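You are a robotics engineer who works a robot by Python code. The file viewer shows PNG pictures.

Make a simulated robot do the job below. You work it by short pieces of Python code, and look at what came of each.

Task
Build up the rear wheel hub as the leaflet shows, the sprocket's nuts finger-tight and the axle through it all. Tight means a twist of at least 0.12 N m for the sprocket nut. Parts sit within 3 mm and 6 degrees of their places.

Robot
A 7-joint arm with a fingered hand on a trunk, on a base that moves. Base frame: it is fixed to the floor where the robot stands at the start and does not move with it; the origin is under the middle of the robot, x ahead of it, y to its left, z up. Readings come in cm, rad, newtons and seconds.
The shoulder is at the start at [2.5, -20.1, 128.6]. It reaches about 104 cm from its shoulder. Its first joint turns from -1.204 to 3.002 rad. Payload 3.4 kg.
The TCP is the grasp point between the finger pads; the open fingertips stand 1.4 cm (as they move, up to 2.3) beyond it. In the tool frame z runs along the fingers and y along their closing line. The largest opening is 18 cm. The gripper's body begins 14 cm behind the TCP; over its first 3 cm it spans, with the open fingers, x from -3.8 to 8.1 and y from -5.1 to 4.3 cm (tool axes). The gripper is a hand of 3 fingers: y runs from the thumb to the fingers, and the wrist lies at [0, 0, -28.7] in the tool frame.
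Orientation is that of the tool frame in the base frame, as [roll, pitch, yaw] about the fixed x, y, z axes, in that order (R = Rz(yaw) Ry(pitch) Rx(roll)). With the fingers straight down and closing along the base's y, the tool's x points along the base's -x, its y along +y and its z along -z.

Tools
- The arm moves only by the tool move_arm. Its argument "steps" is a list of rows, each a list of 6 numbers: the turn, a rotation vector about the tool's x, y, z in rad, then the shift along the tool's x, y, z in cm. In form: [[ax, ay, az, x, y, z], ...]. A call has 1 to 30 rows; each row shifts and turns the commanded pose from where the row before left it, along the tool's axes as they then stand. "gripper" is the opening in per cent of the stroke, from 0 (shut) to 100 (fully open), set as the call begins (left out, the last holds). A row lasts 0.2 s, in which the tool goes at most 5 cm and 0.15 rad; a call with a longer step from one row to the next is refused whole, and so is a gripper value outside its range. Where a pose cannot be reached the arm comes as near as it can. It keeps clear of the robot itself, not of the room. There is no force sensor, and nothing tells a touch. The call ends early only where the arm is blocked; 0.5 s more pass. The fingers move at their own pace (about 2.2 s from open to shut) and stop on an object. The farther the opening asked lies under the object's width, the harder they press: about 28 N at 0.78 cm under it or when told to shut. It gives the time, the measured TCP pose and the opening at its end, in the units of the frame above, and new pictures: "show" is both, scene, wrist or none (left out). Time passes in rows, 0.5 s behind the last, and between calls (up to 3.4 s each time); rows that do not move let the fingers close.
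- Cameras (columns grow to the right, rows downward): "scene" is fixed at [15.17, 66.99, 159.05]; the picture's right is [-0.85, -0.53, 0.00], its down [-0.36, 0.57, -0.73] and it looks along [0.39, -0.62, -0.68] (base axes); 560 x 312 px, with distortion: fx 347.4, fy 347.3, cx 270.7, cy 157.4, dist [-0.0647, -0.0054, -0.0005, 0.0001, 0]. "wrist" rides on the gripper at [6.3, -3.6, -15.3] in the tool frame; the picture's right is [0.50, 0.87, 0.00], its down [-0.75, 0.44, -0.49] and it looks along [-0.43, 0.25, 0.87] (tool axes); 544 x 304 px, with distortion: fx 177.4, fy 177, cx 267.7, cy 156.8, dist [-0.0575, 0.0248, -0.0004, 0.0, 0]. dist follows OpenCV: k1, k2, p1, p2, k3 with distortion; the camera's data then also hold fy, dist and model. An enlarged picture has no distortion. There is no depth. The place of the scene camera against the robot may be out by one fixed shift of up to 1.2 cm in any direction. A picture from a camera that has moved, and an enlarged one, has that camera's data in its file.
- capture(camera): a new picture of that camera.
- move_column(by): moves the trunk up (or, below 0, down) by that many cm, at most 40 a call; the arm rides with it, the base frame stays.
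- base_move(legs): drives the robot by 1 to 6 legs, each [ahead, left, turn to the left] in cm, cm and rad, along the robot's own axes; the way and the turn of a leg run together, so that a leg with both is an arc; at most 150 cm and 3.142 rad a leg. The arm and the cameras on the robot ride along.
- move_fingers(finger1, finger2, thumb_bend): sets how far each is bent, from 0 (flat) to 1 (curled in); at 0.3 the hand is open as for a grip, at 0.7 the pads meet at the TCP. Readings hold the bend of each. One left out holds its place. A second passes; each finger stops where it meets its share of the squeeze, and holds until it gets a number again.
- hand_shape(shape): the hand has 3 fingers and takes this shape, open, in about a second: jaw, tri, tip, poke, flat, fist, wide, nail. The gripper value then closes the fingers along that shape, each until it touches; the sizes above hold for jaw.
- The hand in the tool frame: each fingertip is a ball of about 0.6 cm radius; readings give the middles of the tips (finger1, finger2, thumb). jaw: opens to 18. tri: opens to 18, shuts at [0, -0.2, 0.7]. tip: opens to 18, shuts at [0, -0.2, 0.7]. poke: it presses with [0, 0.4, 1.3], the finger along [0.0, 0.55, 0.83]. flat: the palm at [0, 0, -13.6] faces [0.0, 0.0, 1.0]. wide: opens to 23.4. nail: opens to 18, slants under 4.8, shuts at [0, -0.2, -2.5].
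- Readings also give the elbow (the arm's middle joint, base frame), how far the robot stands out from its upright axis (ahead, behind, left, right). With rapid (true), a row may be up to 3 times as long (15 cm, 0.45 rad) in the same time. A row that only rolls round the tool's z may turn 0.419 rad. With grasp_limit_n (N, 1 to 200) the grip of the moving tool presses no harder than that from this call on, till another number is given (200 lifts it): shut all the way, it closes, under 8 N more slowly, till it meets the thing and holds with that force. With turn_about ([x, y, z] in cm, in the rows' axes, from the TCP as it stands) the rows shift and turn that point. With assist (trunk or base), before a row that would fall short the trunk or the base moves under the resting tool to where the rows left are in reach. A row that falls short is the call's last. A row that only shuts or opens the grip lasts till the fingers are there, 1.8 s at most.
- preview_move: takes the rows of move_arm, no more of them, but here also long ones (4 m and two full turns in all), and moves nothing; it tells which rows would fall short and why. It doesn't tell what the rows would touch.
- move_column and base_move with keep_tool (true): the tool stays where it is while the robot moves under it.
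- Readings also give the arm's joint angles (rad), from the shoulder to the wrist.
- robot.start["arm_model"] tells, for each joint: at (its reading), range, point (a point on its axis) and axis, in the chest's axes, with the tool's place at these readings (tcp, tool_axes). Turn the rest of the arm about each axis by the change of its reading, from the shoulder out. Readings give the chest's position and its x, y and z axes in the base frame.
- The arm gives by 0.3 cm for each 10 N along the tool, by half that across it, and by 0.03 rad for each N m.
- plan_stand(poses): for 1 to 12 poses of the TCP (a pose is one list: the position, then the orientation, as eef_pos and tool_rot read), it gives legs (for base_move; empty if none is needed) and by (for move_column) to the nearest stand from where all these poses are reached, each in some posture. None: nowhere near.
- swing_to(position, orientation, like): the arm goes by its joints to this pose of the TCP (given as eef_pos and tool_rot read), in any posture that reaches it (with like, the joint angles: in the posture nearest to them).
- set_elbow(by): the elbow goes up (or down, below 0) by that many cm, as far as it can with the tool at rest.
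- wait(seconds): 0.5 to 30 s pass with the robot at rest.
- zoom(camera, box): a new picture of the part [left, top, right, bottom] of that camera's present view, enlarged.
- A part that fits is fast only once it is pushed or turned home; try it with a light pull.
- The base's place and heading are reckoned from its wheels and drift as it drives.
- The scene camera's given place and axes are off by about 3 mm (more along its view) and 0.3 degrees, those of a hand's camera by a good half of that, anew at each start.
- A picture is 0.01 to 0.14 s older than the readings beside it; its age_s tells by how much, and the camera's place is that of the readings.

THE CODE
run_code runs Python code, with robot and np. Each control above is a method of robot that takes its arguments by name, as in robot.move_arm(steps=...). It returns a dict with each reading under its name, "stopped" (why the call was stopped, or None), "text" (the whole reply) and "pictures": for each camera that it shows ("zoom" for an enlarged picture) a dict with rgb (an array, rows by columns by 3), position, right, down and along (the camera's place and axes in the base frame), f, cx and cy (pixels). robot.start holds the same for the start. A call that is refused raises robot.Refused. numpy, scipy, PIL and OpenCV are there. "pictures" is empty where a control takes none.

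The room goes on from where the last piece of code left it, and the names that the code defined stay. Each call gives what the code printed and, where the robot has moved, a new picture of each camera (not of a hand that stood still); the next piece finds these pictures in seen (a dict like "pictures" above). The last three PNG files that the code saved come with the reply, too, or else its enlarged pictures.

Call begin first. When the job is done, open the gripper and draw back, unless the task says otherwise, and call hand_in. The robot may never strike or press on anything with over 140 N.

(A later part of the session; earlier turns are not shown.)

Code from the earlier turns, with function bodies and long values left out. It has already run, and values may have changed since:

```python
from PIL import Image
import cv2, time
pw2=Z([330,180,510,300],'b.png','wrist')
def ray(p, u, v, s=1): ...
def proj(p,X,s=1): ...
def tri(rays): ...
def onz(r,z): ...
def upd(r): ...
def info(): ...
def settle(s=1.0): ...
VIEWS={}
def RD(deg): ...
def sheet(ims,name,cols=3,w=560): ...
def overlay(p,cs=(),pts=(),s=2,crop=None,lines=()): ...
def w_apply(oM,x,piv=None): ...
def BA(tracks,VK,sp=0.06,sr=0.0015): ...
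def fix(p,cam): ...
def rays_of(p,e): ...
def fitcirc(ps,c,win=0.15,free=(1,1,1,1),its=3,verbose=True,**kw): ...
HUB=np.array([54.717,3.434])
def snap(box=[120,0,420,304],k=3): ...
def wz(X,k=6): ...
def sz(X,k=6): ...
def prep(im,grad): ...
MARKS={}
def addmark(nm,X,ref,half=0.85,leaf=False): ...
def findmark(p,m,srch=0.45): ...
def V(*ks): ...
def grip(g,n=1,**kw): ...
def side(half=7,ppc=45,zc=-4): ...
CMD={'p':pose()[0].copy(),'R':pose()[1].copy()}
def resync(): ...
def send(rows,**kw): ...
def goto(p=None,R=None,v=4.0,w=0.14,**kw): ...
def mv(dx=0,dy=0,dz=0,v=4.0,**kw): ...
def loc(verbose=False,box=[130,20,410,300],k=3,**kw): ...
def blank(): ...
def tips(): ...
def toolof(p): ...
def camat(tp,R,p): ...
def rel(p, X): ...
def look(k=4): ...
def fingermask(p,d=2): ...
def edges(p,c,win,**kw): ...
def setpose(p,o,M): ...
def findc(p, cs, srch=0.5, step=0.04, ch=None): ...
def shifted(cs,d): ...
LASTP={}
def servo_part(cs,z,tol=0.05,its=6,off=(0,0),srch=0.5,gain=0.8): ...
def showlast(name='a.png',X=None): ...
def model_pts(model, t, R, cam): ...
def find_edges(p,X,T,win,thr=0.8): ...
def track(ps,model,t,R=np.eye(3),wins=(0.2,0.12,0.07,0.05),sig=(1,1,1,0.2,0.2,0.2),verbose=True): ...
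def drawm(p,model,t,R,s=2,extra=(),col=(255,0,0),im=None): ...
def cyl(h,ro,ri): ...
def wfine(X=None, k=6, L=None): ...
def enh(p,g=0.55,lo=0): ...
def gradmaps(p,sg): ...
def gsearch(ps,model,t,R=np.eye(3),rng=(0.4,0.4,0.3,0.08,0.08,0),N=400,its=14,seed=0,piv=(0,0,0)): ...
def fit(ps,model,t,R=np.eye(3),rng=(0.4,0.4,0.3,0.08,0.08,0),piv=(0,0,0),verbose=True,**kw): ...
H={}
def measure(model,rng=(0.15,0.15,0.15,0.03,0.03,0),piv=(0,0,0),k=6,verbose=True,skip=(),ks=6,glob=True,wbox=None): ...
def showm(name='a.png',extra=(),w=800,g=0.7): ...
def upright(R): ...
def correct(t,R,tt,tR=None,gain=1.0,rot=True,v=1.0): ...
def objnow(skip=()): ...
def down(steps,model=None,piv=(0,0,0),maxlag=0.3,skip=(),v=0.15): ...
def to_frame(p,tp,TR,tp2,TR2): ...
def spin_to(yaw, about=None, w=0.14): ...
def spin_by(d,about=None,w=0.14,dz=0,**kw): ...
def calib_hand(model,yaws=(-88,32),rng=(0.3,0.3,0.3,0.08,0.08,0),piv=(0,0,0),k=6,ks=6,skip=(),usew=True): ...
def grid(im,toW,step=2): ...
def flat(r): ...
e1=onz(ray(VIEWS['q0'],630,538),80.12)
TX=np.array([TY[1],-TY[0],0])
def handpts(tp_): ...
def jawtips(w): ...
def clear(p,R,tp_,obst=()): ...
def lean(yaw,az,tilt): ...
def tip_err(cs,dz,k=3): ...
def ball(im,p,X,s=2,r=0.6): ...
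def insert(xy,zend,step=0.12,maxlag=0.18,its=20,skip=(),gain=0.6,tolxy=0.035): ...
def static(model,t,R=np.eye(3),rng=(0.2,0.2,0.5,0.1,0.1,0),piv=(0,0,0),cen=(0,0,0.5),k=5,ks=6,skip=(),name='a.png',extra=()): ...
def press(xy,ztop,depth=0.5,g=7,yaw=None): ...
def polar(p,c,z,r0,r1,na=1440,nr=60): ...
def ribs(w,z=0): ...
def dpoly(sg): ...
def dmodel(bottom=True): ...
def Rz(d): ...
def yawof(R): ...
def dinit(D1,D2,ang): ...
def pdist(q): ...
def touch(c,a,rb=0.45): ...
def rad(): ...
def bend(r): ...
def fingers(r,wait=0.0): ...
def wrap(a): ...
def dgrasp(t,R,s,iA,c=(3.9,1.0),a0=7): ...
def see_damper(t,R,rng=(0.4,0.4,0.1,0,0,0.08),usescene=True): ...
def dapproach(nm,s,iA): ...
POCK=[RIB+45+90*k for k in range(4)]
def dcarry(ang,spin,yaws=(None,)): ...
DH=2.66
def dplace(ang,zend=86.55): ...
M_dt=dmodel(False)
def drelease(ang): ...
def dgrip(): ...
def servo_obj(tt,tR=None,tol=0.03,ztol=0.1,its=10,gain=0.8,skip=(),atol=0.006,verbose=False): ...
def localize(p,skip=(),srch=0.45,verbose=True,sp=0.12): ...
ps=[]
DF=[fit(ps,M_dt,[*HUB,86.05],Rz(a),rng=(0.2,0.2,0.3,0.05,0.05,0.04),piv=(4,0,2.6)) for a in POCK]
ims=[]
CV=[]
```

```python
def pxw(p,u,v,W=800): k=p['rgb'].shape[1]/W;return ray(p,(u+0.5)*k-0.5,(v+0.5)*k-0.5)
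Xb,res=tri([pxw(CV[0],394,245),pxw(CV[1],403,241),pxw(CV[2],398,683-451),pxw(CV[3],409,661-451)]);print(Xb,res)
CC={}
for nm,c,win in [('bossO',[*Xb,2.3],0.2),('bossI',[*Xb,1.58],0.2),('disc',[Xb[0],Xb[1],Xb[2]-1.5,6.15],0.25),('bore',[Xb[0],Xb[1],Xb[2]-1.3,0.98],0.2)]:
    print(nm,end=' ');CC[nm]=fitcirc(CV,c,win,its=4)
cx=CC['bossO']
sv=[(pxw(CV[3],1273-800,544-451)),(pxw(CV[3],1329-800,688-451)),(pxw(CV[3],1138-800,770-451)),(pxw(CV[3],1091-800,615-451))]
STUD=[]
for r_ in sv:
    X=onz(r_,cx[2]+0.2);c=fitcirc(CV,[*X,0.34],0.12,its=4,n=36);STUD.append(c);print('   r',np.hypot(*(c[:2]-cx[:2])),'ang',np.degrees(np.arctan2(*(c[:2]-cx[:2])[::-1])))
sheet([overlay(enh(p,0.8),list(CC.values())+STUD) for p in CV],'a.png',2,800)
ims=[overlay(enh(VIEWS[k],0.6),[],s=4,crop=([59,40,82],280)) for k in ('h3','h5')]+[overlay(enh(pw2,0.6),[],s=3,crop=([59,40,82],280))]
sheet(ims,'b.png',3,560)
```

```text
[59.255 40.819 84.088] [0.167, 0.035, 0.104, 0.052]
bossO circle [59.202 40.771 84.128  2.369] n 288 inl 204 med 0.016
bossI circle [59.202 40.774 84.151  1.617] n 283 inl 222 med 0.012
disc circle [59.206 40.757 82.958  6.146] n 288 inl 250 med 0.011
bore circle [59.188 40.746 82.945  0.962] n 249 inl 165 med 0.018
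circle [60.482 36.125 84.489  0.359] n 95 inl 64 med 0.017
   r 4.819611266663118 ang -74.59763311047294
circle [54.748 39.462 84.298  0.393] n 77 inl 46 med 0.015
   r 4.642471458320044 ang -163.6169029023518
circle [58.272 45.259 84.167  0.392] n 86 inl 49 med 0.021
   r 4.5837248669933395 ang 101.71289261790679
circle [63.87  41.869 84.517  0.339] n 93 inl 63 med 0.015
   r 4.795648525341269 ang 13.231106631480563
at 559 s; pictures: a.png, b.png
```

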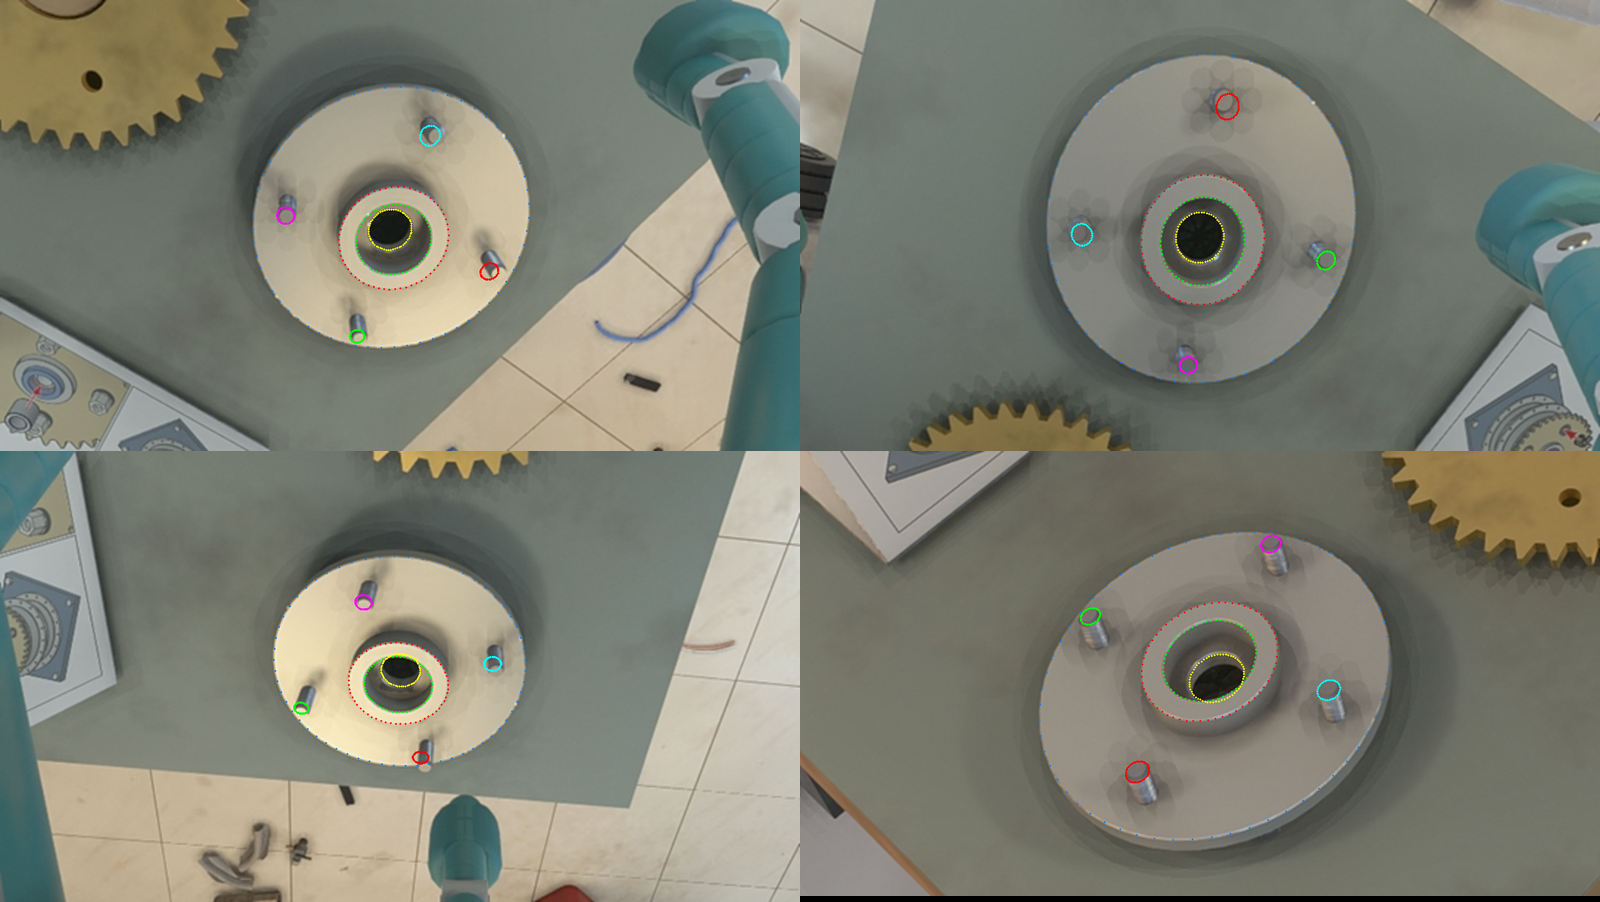

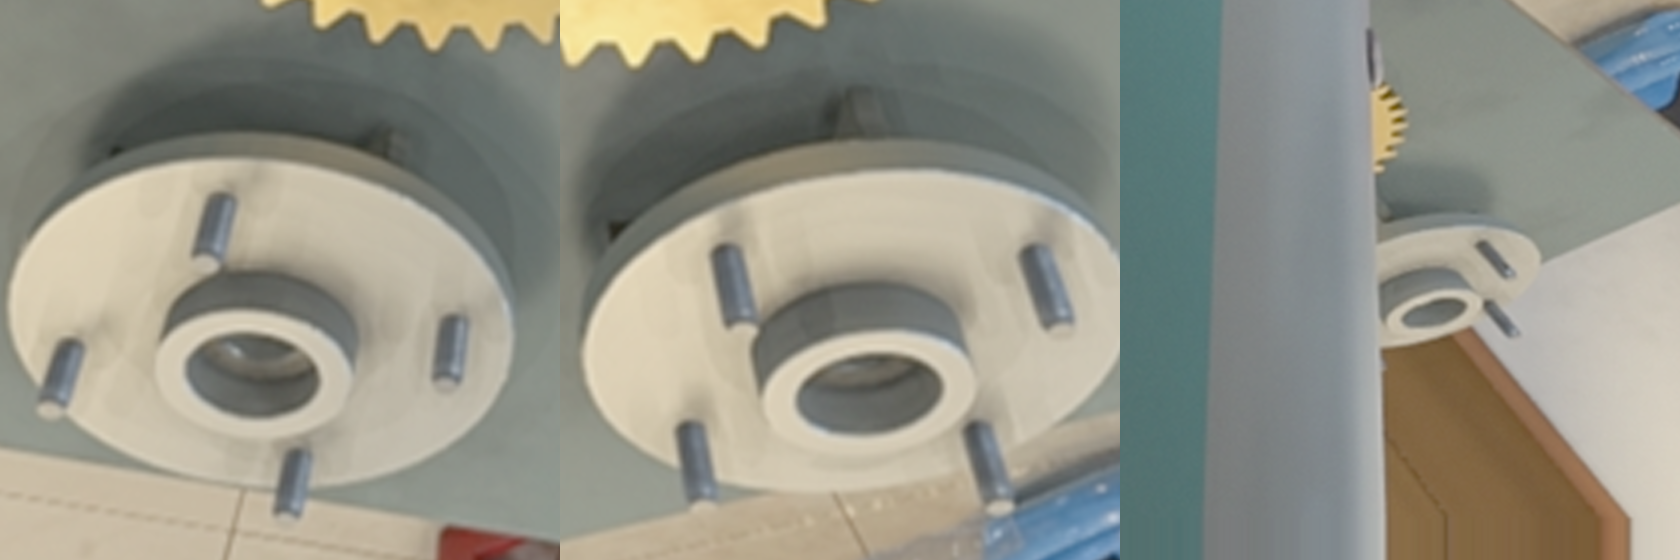

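```python
tops=[[(436,135),(424,100),(493,665-451),(1329-800,688-451)],[(499,273),(524,260),(426,768-451),None],[(359,336),(385,357),(302,708-451),None],[(286,214),(277,228),(364,603-451),None]]
for a in [[pxw(CV[0],436,135),pxw(CV[1],424,100),pxw(CV[2],496,665-451),pxw(CV[3],529,688-451)]]: print(tri(a))
print(tri([pxw(CV[0],499,273),pxw(CV[1],524,260),pxw(CV[2],426,768-451),pxw(CV[3],338,770-451)]))
print(tri([pxw(CV[0],359,336),pxw(CV[1],385,357),pxw(CV[2],302,708-451),pxw(CV[3],291,615-451)]))
print(tri([pxw(CV[0],286,214),pxw(CV[1],277,228),pxw(CV[2],364,603-451),pxw(CV[3],473,544-451)]))
```

```text
(array([55.6  , 41.302, 83.299]), [1.55, 4.849, 1.455, 2.223])
(array([58.971, 44.055, 86.454]), [1.46, 4.474, 1.134, 2.284])
(array([61.649, 40.047, 87.921]), [0.771, 3.28, 1.365, 2.798])
(array([58.487, 37.062, 85.914]), [1.853, 4.817, 2.325, 0.914])
at 559 s; pictures: none, as the robot has not moved
```

```python
_mp=model_pts
def model_pts(model,t,R,cam):
    P=[];T=[];base=[f for f in model if f[0]!='o']
    if base: a,b=_mp(base,t,R,cam);P.append(a);T.append(b)
    for f in model:
        if f[0]=='o':
            off=np.array(f[1],float)
            try: a,b=_mp(f[2],t+R@off,R,cam)
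            except ValueError: continue
            P.append(a+off);T.append(b)
    return np.concatenate(P),np.concatenate(T)
def studs(rp,h,r=0.37,rt=0.3,z0=0.05):
    return [('o',(rp*np.cos(a),rp*np.sin(a),0),[('c',h,rt,'all',24),('s',z0+0.1,h-0.15,r),('c',z0-0.05,r,'near',24)]) for a in np.radians([45,135,225,315])]
M_carbody=[('c',0,6.146,'all',120),('c',1.18,2.37,'all'),('c',1.18,1.615,'all')]
t0=np.array([59.203,40.765,82.96])
for h in (1.5,1.6,1.7,1.8):
    print(h,end=' ');t,R=fit(CV,studs(4.75,h),t0,Rz(-30.5),rng=(0.01,0.01,0.01,0,0,0.06))
for rp in (4.7,4.75,4.8):
    print(rp,end=' ');t,R=fit(CV,studs(rp,1.6),t0,Rz(-30.5),rng=(0.01,0.01,0.01,0,0,0.06))
def lugs(u0=3.0,u1=5.3,w=0.35,wb=0.2,zb=-2.84,zt=-0.8):
    L=[]
    for a in (0,90,180,270):
        Q=Rz(a)
        for u in (u0,u1): L.append(np.array([[u,w,zt],[u,w,zb+0.8],[u,wb,zb],[u,-wb,zb],[u,-w,zb+0.8],[u,-w,zt]])@Q.T)
    return L
ims=[]
for p,s_,c_ in ((VIEWS['h5'],5,400),(CV[3],2,400)):
    im=overlay(enh(p,0.6),[],s=s_,lines=[l@R.T+t for l in lugs()]);im=drawm(p,studs(4.75,1.6),t,R,s=s_,im=im);u,v=proj(p,t-[0,0,1],s_);ims.append(cv2.getRectSubPix(im,(800,600),(float(u),float(v))))
sheet(ims,'a.png',2,800)
```

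```text
1.5 track t [59.209 40.771 82.974] axis [-0. -0.  1.] tilt 0.0 yaw -30.6 [(197, 71), (196, 56), (173, 46), (177, 62)]
1.6 track t [59.208 40.774 82.974] axis [0. 0. 1.] tilt 0.0 yaw -30.5 [(218, 74), (201, 64), (202, 44), (188, 53)]
1.7 track t [59.213 40.776 82.99 ] axis [ 0. -0.  1.] tilt 0.0 yaw -30.5 [(227, 95), (212, 65), (218, 65), (213, 49)]
1.8 track t [59.207 40.758 82.979] axis [-0. -0.  1.] tilt 0.0 yaw -30.5 [(235, 117), (222, 65), (230, 98), (234, 89)]
4.7 track t [59.212 40.78  82.98 ] axis [-0.  0.  1.] tilt 0.0 yaw -30.5 [(198, 36), (199, 52), (190, 48), (184, 66)]
4.75 track t [59.208 40.774 82.974] axis [0. 0. 1.] tilt 0.0 yaw -30.5 [(218, 74), (201, 64), (202, 44), (188, 53)]
4.8 track t [59.206 40.77  82.971] axis [-0. -0.  1.] tilt 0.0 yaw -30.6 [(217, 73), (202, 63), (206, 81), (183, 53)]
at 559 s; pictures: a.png
```

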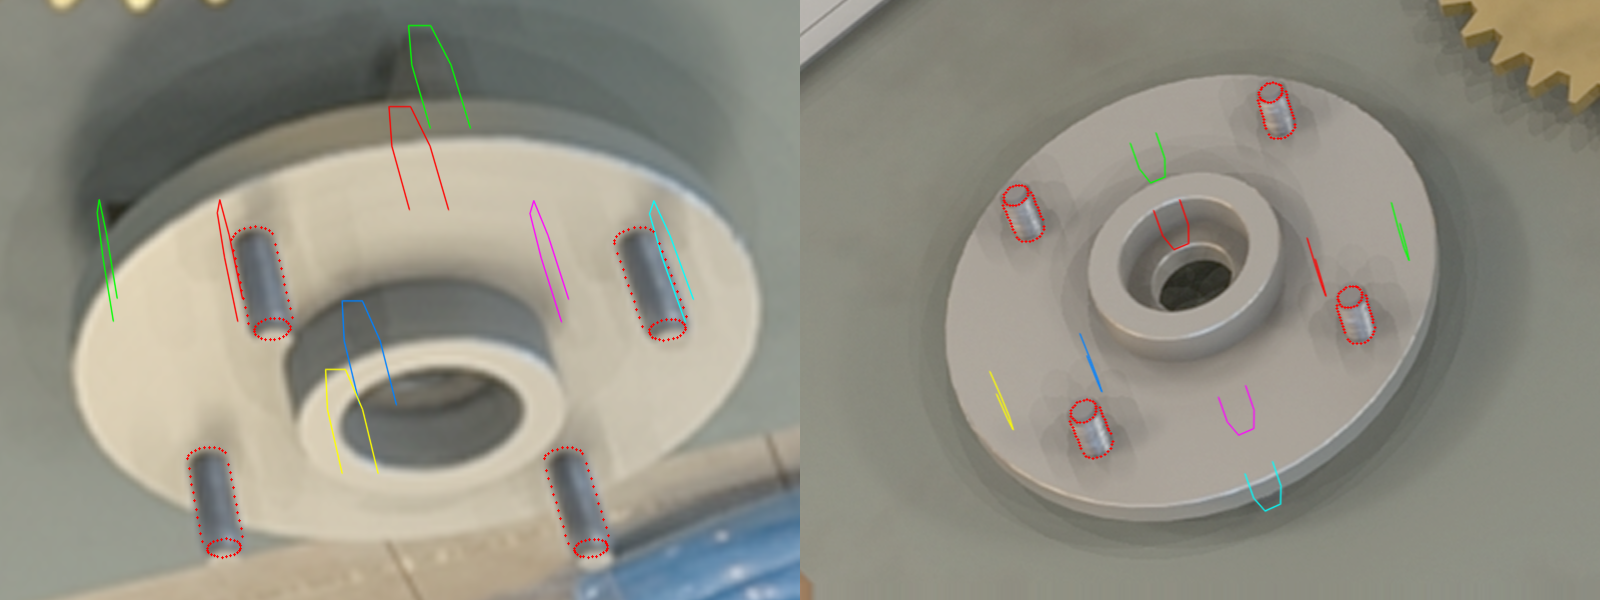

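```python
M_car=M_carbody+[('c',-0.8,6.146,'near',100)]+studs(4.77,1.82)
CAR=fit(CV,M_car,t0,Rz(-30.5),rng=(0.05,0.05,0.05,0.002,0.002,0.03))
def servo_tcp(P_,tol=0.07,ztol=0.07,its=5,box=[110,0,430,304],skip=()):
    for i in range(its):
        settle(0.6);L=loc(box=box,skip=skip);tp,TR=toolof(L);e=np.array(P_)-tp
        if (np.hypot(*e[:2])<tol and abs(e[2])<ztol) or i==its-1: break
        mv(*(0.85*e),v=0.8)
    print('  servo_tcp',i,'err',e,'n',L.get('nloc'),'zaxis',TR[:,2]);return L
P_=np.r_[CAR[0][:2],82.96-0.45+0.72]
goto([58,30,98],RD(8),gripper=80);goto(P_+[0,0,6],RD(8));goto(P_+[0,0,2.5],v=1.5);L=servo_tcp(P_+[0,0,2.5],0.12,0.2)
mv(dz=-2.5,v=0.7);L=servo_tcp(P_);print(rad(),tips()[:,2])
tp,TR=toolof(L);w=wfine(CAR[0],2,L=L);s_=sz(CAR[0],4.5);ims=[]
for p in (w,s_):
    im=drawm(enh(p,0.8),M_car,*CAR)
    for tt in tips(): ball(im,p,tp+TR@tt)
    ims.append(im)
sheet(ims,'a.png',2,800)
```

```text
track t [59.208 40.761 82.964] axis [-0.001  0.003  1.   ] tilt 0.2 yaw -30.5 [(489, 252), (464, 279), (496, 304), (511, 306)]
  servo_tcp 1 err [0.07  0.081 0.066] n 4 zaxis [-0.004 -0.006 -1.   ]
  servo_tcp 2 err [-0.067  0.013 -0.004] n 3 zaxis [-0.003 -0.007 -1.   ]
[7.82 7.79 7.85] [0.75 0.68 0.68]
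at 570 s; pictures: scene, wrist, a.png
```

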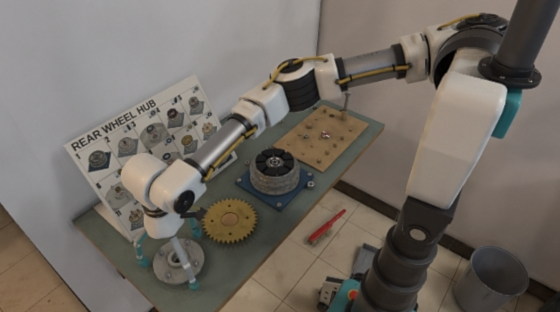

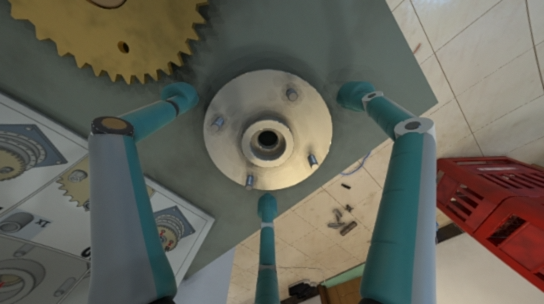

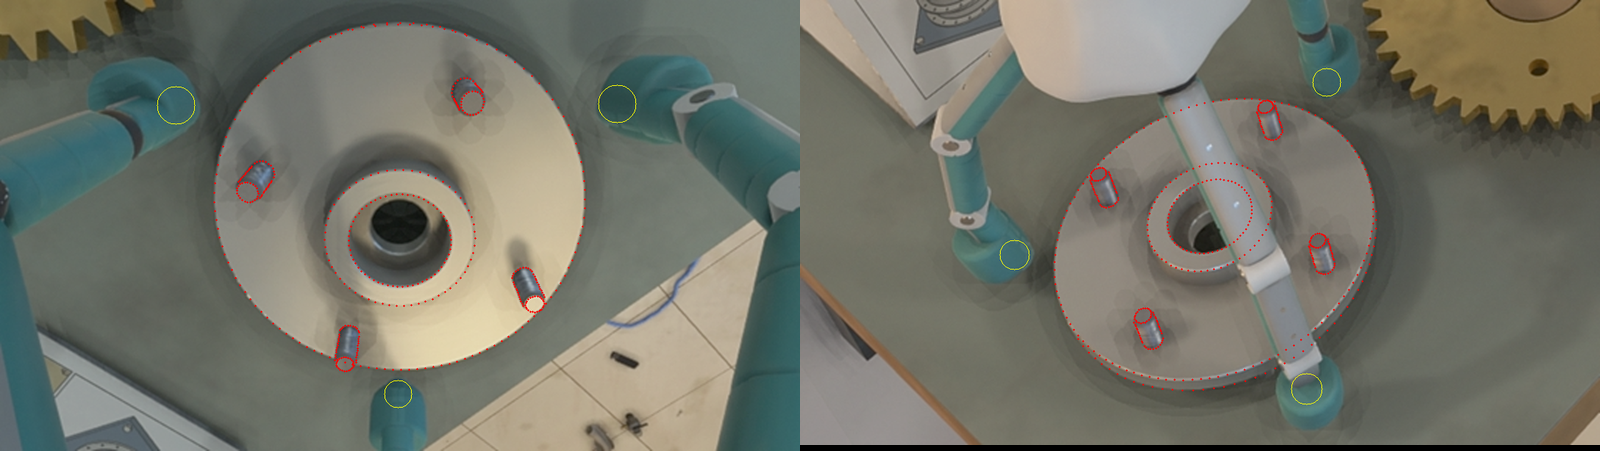

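```python
tp,TR=toolof(L);H.update(t=TR.T@(CAR[0]-tp),R=TR.T@CAR[1],cen=(0,0,0));print(H['t'])
r=grip(60,grasp_limit_n=8);r=settle(1.0);print(r['width'],rad(),tips()[:,2]);r=grip(0,grasp_limit_n=20);r=settle(0.7);print(r['width'],rad(),tips()[:,2])
mv(dz=1.2,v=0.4);r=settle(1.5);print(r['width'],rad(),tips()[:,2])
t,R=measure(M_car,rng=(0.4,0.4,0.4,0.05,0.05,0.05),k=2,ks=4.5);print(H['t']);showm(g=0.8)
```

```text
[0.064 0.024 0.269]
11.65 [6.57 6.61 6.48] [0.71 0.69 0.67]
11.45 [6.57 6.52 6.26] [0.71 0.66 0.65]
11.43 [6.52 6.52 6.26] [0.73 0.7  0.65]
track t [59.204 40.963 84.021] axis [-0.004  0.003  1.   ] tilt 0.3 yaw -30.5 [(461, 288), (457, 226)]
[0.052 0.135 0.311]
at 577 s; pictures: scene, wrist, a.png
```

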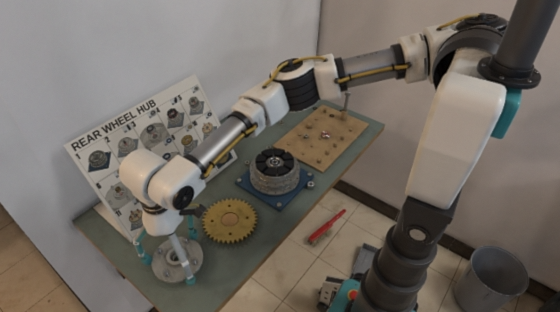

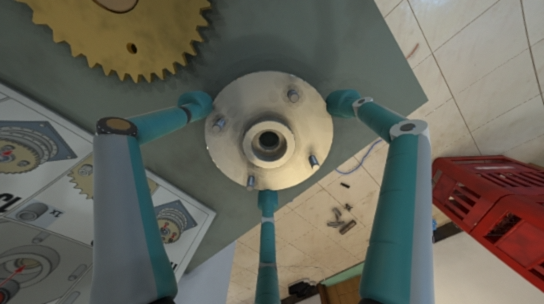

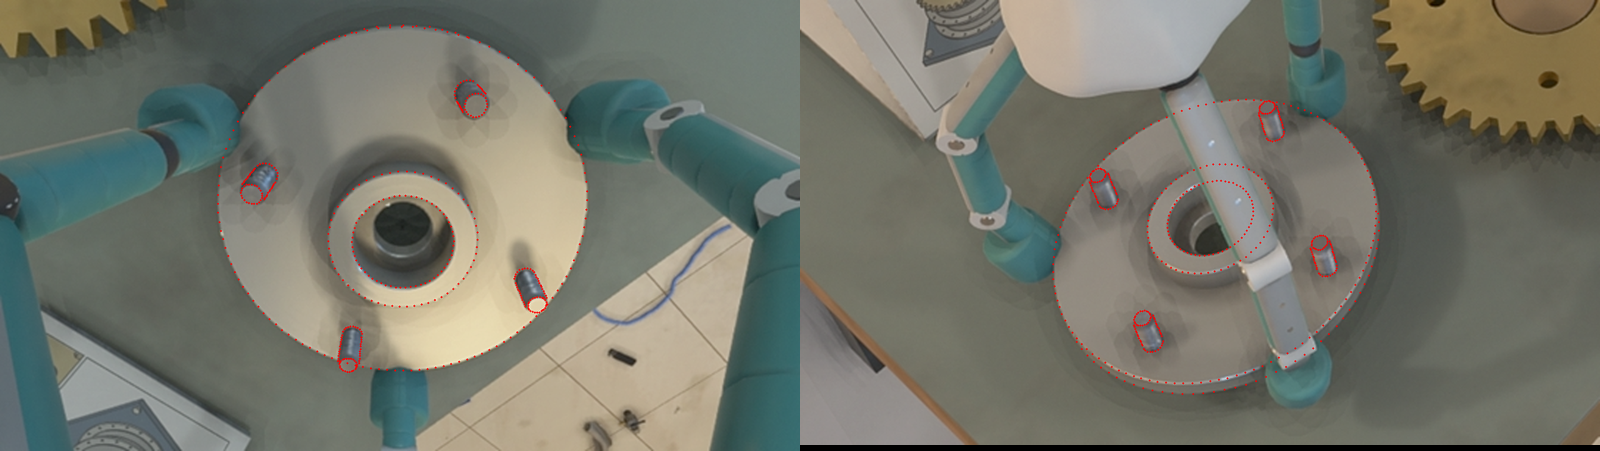

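```python
goto(np.r_[CMD['p'][:2],95.5],v=2);Rt=Rz(POCK[3]);TRt=Rt@H['R'].T;goto(np.r_[HUB,95.2]-TRt@H['t'],TRt,v=2.5);mv(dz=-2,v=1)
t,R=calib_hand(M_car,yaws=(None,),rng=(0.3,0.3,0.3,0.03,0.03,0.03),k=2,ks=5)
correct(t,R,[*HUB,91.85],Rt);t,R=servo_obj([*HUB,91.8],Rt,tol=0.04,its=8,atol=0.004)
t,R=measure(M_car,k=2,ks=6,rng=(0.1,0.1,0.1,0.02,0.02,0.02))
Image.fromarray(overlay(enh(H['s'],0.6),[],lines=[l@R.T+t for l in lugs()])).save('b.png')
```

```text
loc n=34 (b2,collar,nut3,sh1,sh2,sh3,sh4) med 0.09 px d [-0.09  -0.027  0.151] [-0.352  0.878 -0.012]
track t [54.721  3.123 93.124] axis [0.009 0.009 1.   ] tilt 0.8 yaw -6.4 [(467, 291), (424, 237)]
in tool [0.032 0.166 0.342] [ 0.003  0.003 -1.   ]
  servo_obj 1 err [0.003 0.036 0.033] ang 0.001
track t [54.711  3.399 91.762] axis [ 0.    -0.002  1.   ] tilt 0.1 yaw -6.4 [(465, 300), (430, 229)]
at 588 s; pictures: scene, wrist, a.png, b.png
```

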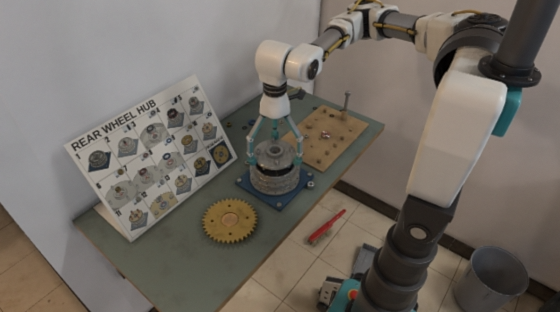

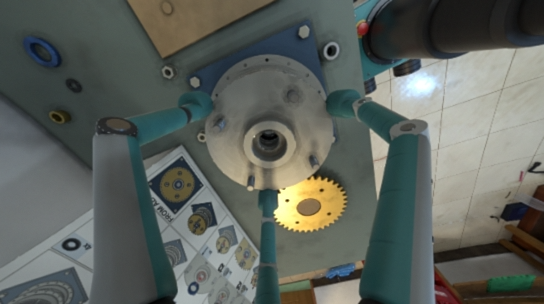

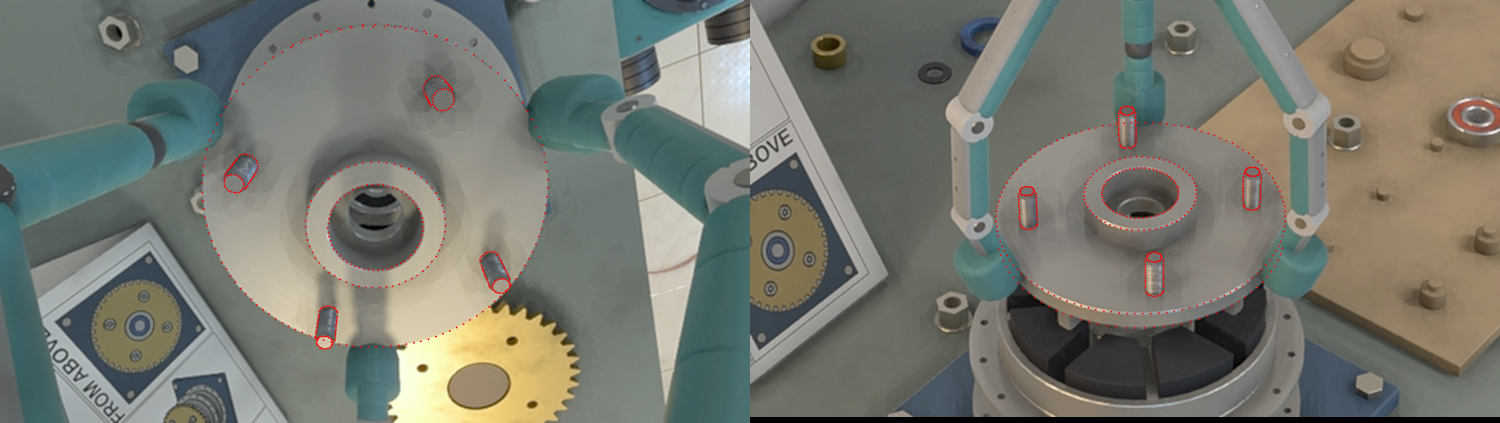

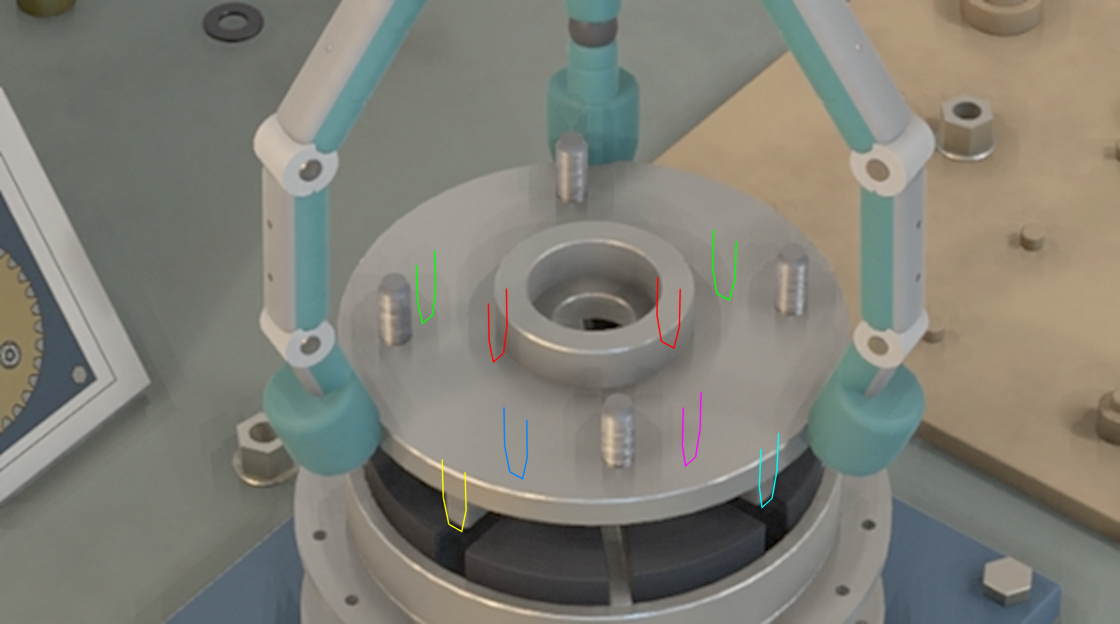

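```python
ok=insert(HUB,90.9,step=0.25,its=10,tolxy=0.04,maxlag=0.2);print(ok)
if ok: ok=insert(HUB,89.35,step=0.35,its=9,tolxy=0.05,maxlag=0.25);print(ok)
t,R=measure(M_car,k=2,ks=6,rng=(0.15,0.15,0.3,0.03,0.03,0.03));print(H['t']);showm(g=0.7)
```

```text
ins 0 obj [54.711  3.399 91.762] exy [0.006 0.035] lag 0.00
  ins 1 obj [54.715  3.39  91.561] exy [0.002 0.044] lag 0.05
  ins 2 obj [54.719  3.455 91.326] exy [-0.002 -0.021] lag 0.06
  ins 3 obj [54.779  3.426 91.091] exy [-0.062  0.008] lag 0.08
  ins 4 obj [54.698  3.432 90.856] exy [0.019 0.002] lag 0.08
True
  ins 0 obj [54.698  3.432 90.856] exy [0.019 0.002] lag 0.00
  ins 1 obj [54.672  3.437 90.518] exy [ 0.045 -0.003] lag 0.01
  ins 2 obj [54.646  3.447 90.129] exy [ 0.071 -0.013] lag -0.03
  ins 3 obj [54.755  3.42  89.76 ] exy [-0.038  0.014] lag -0.05
  ins 4 obj [54.732  3.448 89.499] exy [-0.015 -0.014] lag 0.04
  ins 5 obj [54.727  3.423 89.461] exy [-0.01   0.011] lag 0.19
  ins 6 obj [54.712  3.434 89.435] exy [0.005 0.   ] lag 0.32
  ins 7 obj [54.711  3.433 89.436] exy [0.006 0.001] lag 0.32
  ins 8 obj [54.709  3.434 89.436] exy [ 0.008 -0.   ] lag 0.32
False
track t [54.71   3.474 89.512] axis [-0.    -0.001  1.   ] tilt 0.1 yaw -6.5 [(465, 285), (414, 224)]
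[0.009 0.181 0.268]
at 602 s; pictures: scene, wrist, a.png
```

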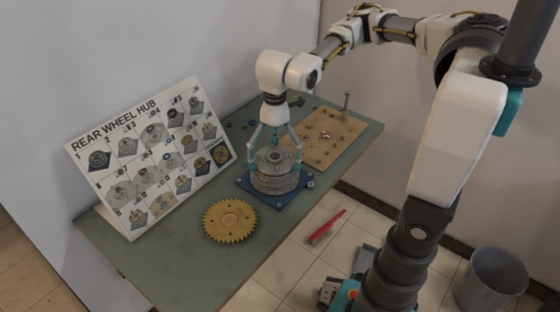

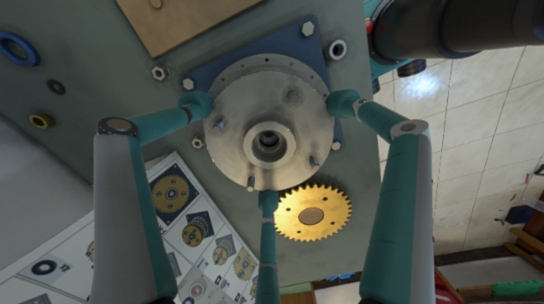

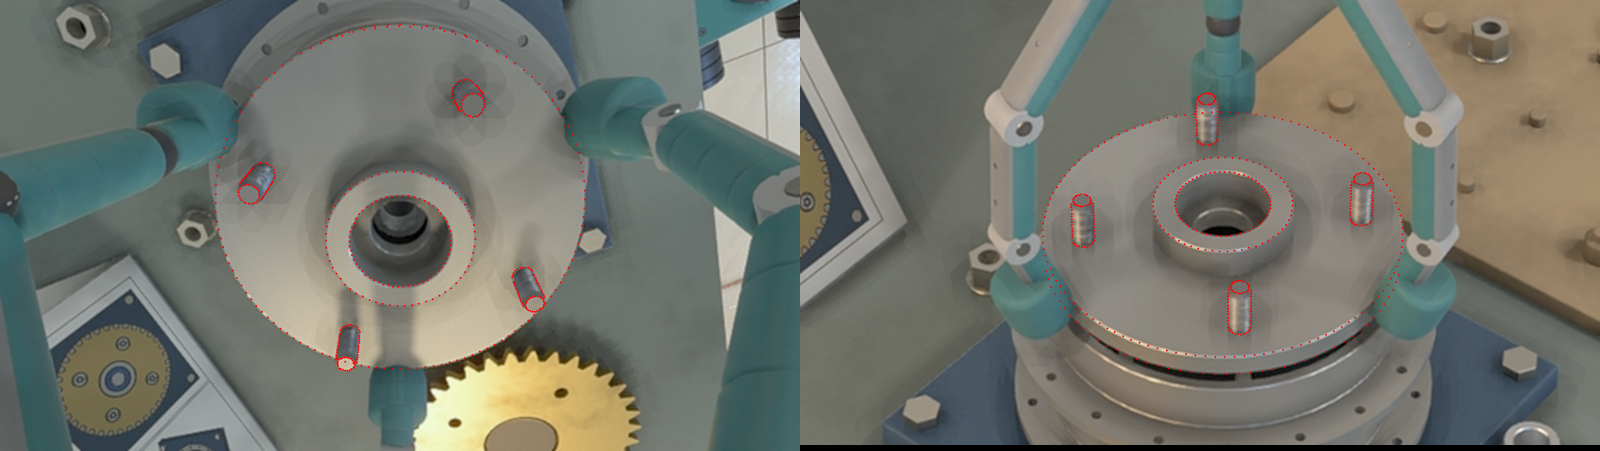

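```python
mv(dz=0.2,v=0.3);r=grip(78);settle(1.0);mv(dz=4,v=1.2);settle()
CARP=static(M_car,[*HUB,89.5],Rz(POCK[3]),rng=(0.15,0.15,0.2,0.02,0.02,0.03),cen=(0,0,0),k=2.2)
Image.open('a.png').save('b.png')
fitcirc([LASTP['w'],LASTP['s']],[*CARP[0][:2],89.5,0.97],0.15)
def clear2(p,R,tp_):
    h=handpts(tp_);h[76:78,3]=5.0;h[72:74,3]=4.6;X=h[:,:3]@R.T+p;dw=-(X-e1)@TX-h[:,3];return 'fingers %.2f'%dw[:72].min(),dw[72:].round(1),clear(p,R,tp_)
for tilt in (0,4,6):
    print(tilt,clear2(np.array([83.66,-11.26,81.7]),lean(24,173.7,tilt),jawtips(2.8)))
```

```text
track t [54.703  3.48  89.512] axis [-0.002  0.     1.   ] tilt 0.1 yaw -6.5 [(480, 311), (460, 226)]
circle [54.697  3.507 89.618  1.022] n 106 inl 79 med 0.011
0 ('fingers 0.74', array([ 0.2,  0.2,  0.2,  0.2, -0.2, -0.2,  6.3]), {'wall': -2.2, 'leaf': 4.77, 'table': 0.24})
4 ('fingers 1.25', array([1.3, 1.5, 1.7, 1.9, 1.8, 2.1, 7.5]), {'wall': -0.2, 'leaf': 4.82, 'table': 0.1})
6 ('fingers 1.51', array([1.9, 2.1, 2.4, 2.7, 2.8, 3.3, 8. ]), {'wall': 0.8, 'leaf': 4.86, 'table': 0.03})
at 607 s; pictures: scene, wrist, a.png, b.png
```

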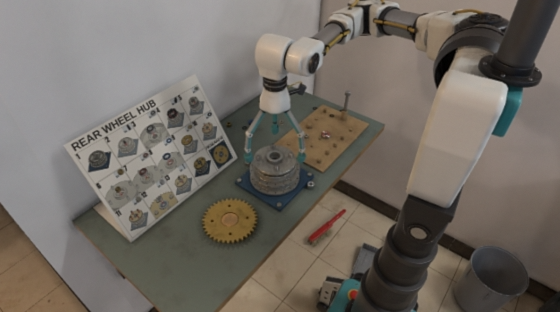

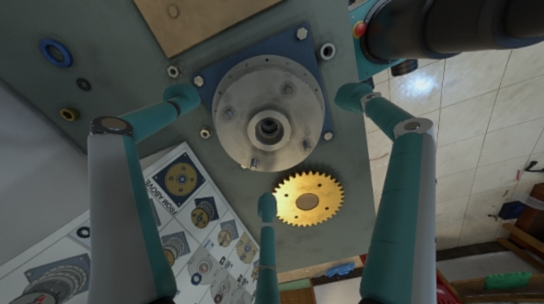

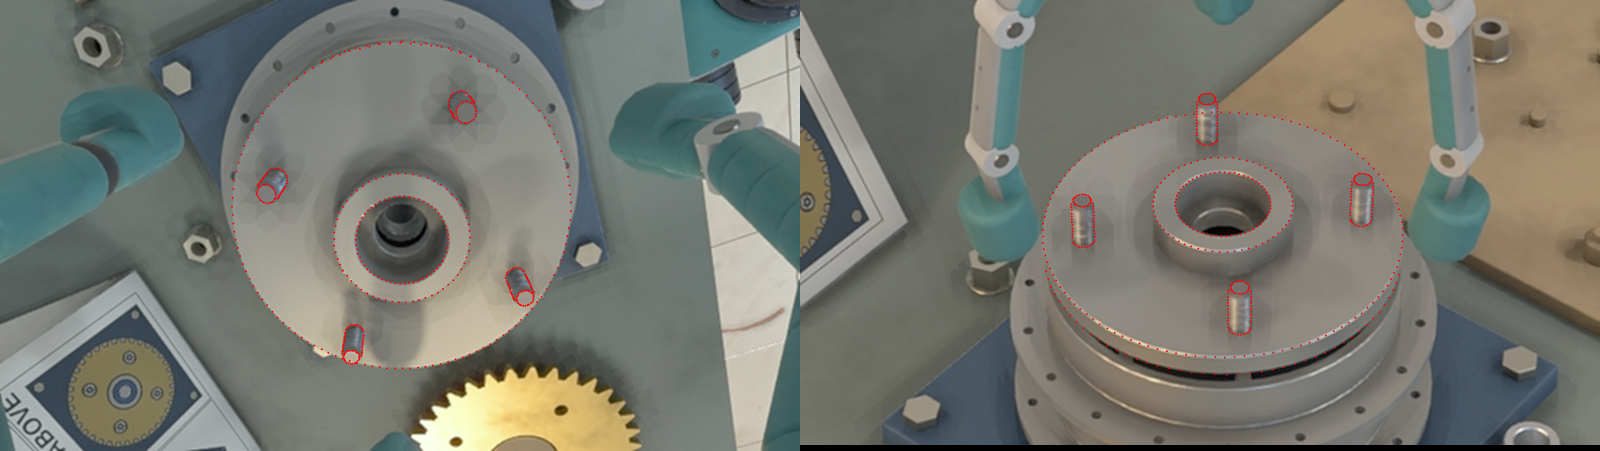

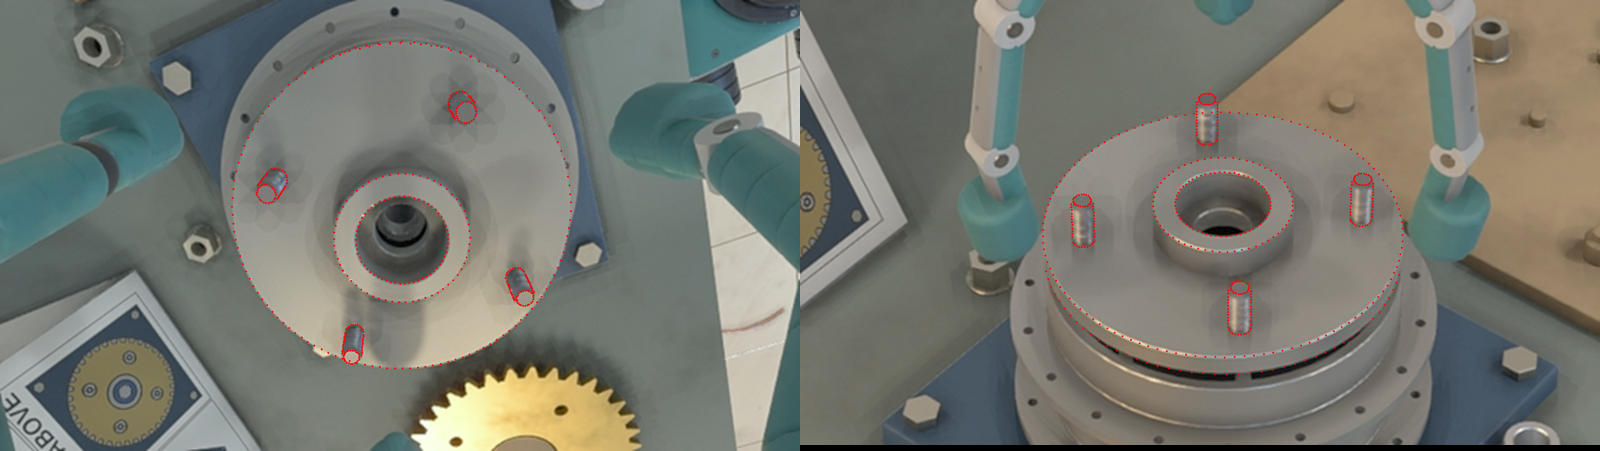

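```python
M_br=[('c',1.2,0.925,'all'),('c',1.2,0.635,'all'),('c',0.07,0.925,'near')]
def centre_on(cs,ztcp,tol=0.06,its=6,skip=(),R=None,zoff=0.72,ztol=0.07):
    # cs: list of circles; brings the mid of the tip balls over the circle centre, TCP-equivalent height ztcp
    for i in range(its):
        settle(0.6);L=loc(skip=skip,box=[110,0,430,304]);w=wfine(cs[0][:3],5,L=L);d,s=findc(w,cs,0.5);tp,TR=toolof(L)
        e=np.r_[np.array(cs[0][:2])+d,ztcp-zoff]-(tp+TR[:,2]*zoff)
        if (np.hypot(*e[:2])<tol and abs(e[2])<ztol) or i==its-1: break
        mv(*(0.85*e),v=0.6)
    print('  centre',i,'err',e,'score %.2f'%s,'n',L.get('nloc'),'at',np.array(cs[0][:2])+d);LASTP.update(p=w,cs=shifted(cs,d),L=L);return shifted(cs,d)
br=[np.r_[83.655,-11.255,81.33,0.93],np.r_[83.655,-11.255,81.33,0.63]]
mv(dz=3);goto([72,-10,95],RD(24),gripper=17);Rl=lean(24,173.7,5)
goto([81,-11,87],Rl,v=2.5);goto([83.6,-11.25,84],Rl,v=1.0);br=centre_on(br,84,0.12,3,ztol=0.2);mv(dz=-2.25,v=0.6);br=centre_on(br,81.75);info()
r=grip(0,grasp_limit_n=5);settle(1.0);print(rad(),tips()[:,2]);i1=look(5)
mv(dz=0.5,v=0.3);mv(-5.5,3.0,0,v=1.0);settle(0.5);mv(dz=-0.5,v=0.2);settle(0.5);i2=look(5);r=grip(17);settle(0.7);mv(dz=2.5,v=0.8);goto(None,RD(24));settle()
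tp=toolof(look(3))[0];MARKS.pop('brass',None)
br=[np.r_[78.155,-8.255,81.33,0.93],np.r_[78.155,-8.255,81.33,0.63]];br=centre_on(br,84,0.12,3,ztol=0.2)
sheet([i1,i2,overlay(LASTP['p'],br)],'a.png',3,540)
```

```text
centre 1 err [ 0.048  0.045 -0.066] score 2.49 n 2 at [ 83.66  -11.245]
  centre 1 err [ 0.041  0.032 -0.053] score 2.67 n 2 at [ 83.66 -11.25]
t 617.1 pos [ 83.83 -11.31  81.66] yaw 24.4 zaxis [ 0.079 -0.013 -0.997] w 3.11 q [ 1.29  0.48 -1.55  1.18  1.29 -1.31 -1.26] elb [48.41, -25.97, 118.09] base [12.04, 8.71, 0.0] chest [12.91, 8.44, 128.68]
[1.29 1.28 1.45] [0.66 0.78 0.68]
  centre 1 err [-0.011  0.035 -0.081] score 2.37 n 4 at [78.2  -8.21]
at 631 s; pictures: scene, wrist, a.png
```

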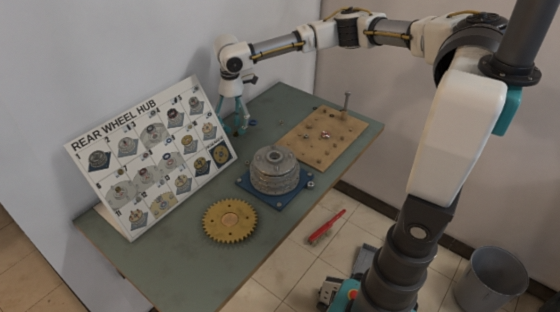

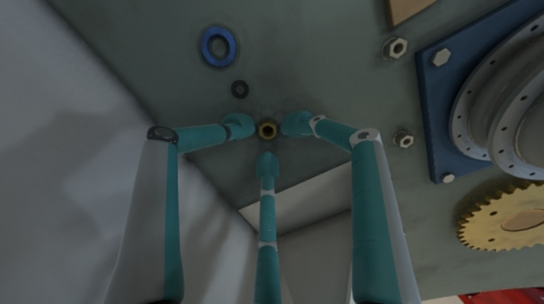

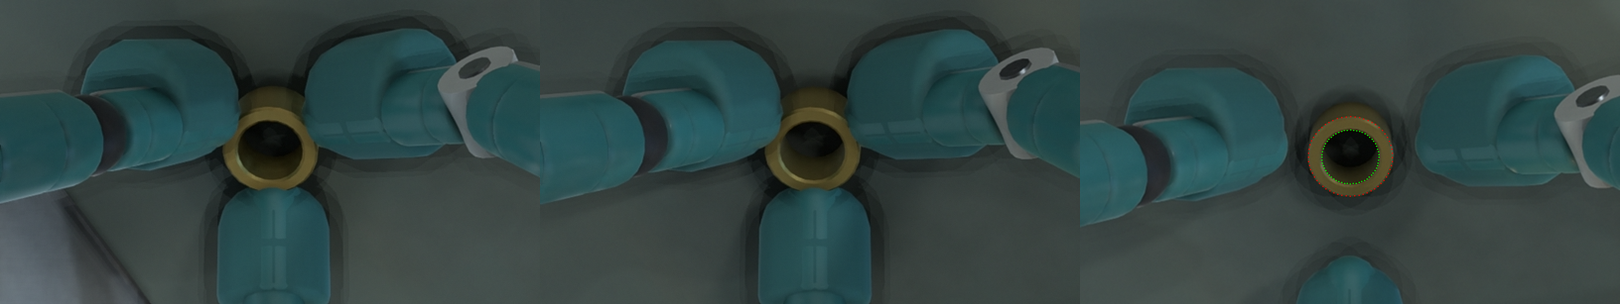

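```python
mv(dz=-2.2,v=0.6);br=centre_on(br,81.83,0.04,8,ztol=0.05);tp,TR=toolof(LASTP['L'])
H.update(t=TR.T@(np.r_[br[0][:2],80.13]-tp),R=TR.T.copy(),cen=(0,0,0.7));print(H['t'])
r=grip(0,grasp_limit_n=3);settle(1.5);print(rad(),tips()[:,2])
mv(dz=1.6,v=0.5);settle(0.5);print(rad());mv(-3,0,6,v=1.5);goto([68,-4,97],v=2.5);goto([*HUB,97],v=2.5);goto([*HUB,94.0],v=1.5)
t,R=calib_hand(M_br,piv=(0,0,1.0),k=6,rng=(0.25,0.25,0.25,0.1,0.1,0))
```

```text
centre 5 err [-0.001  0.003 -0.048] score 2.50 n 2 at [78.195 -8.225]
[-0.006  0.006  1.748]
[1.36 1.43 1.38] [0.67 0.77 0.77]
[1.46 1.25 1.38]
loc n=13 (b1,b2,collar,nut4,nut3,nut2,wA,peg0,peg1,peg2,peg3) med 0.14 px d [ 0.013 -0.082 -0.006] [ 0.536 -0.105 -0.067]
loc n=29 (b2,collar,nut3,sh1,sh2,sh3,sh4) med 0.10 px d [-0.053 -0.163  0.073] [ 0.67   1.306 -1.507]
track t [54.689  2.989 92.216] axis [-0.01  -0.015  1.   ] tilt 1.1 yaw 7.8 [(100, 94), (97, 28), (100, 54)]
in tool [0.032 0.008 1.728] [ 0.022 -0.008 -1.   ]
at 657 s; pictures: scene, wrist, a.png
```

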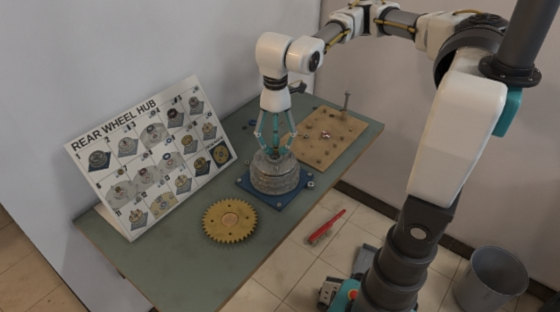

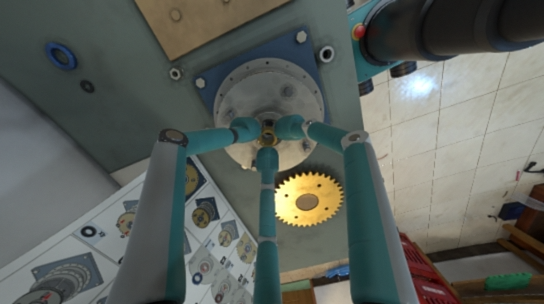

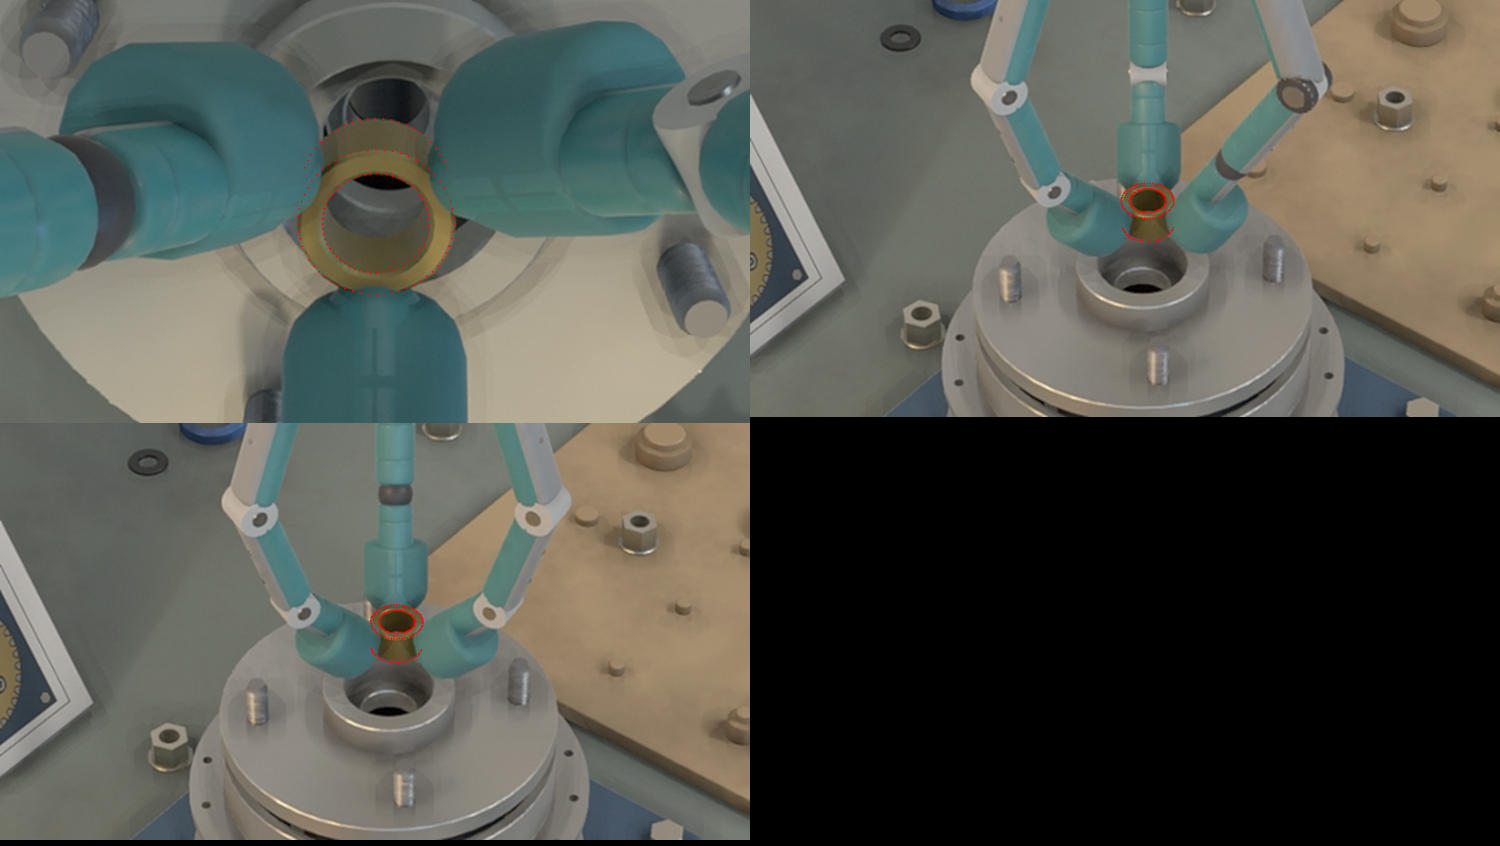

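```python
CXY=CARP[0][:2].copy()
correct(t,R,[*CXY,90.6]);t,R=servo_obj([*CXY,90.33],tol=0.015,ztol=0.06,its=20,gain=0.7,atol=0.008)
t,R=measure(M_br,piv=(0,0,1.0),rng=(0.1,0.1,0.1,0.05,0.05,0))
tc,Rc=track([H['w'],H['s']],M_car,*CARP,wins=(0.08,0.05))
showm(extra=[np.r_[CXY,89.51,0.97],np.r_[CXY,90.7,1.615]])
```

```text
servo_obj 19 err [-0.038  0.002  0.028] ang 0.004
track t [54.749  3.49  90.284] axis [0.01  0.007 1.   ] tilt 0.7 yaw 7.8 [(103, 98), (101, 56)]
track t [54.699  3.487 89.519] axis [ 0. -0.  1.] tilt 0.0 yaw -6.5 [(129, 89), (335, 157)]
at 678 s; pictures: scene, wrist, a.png
```

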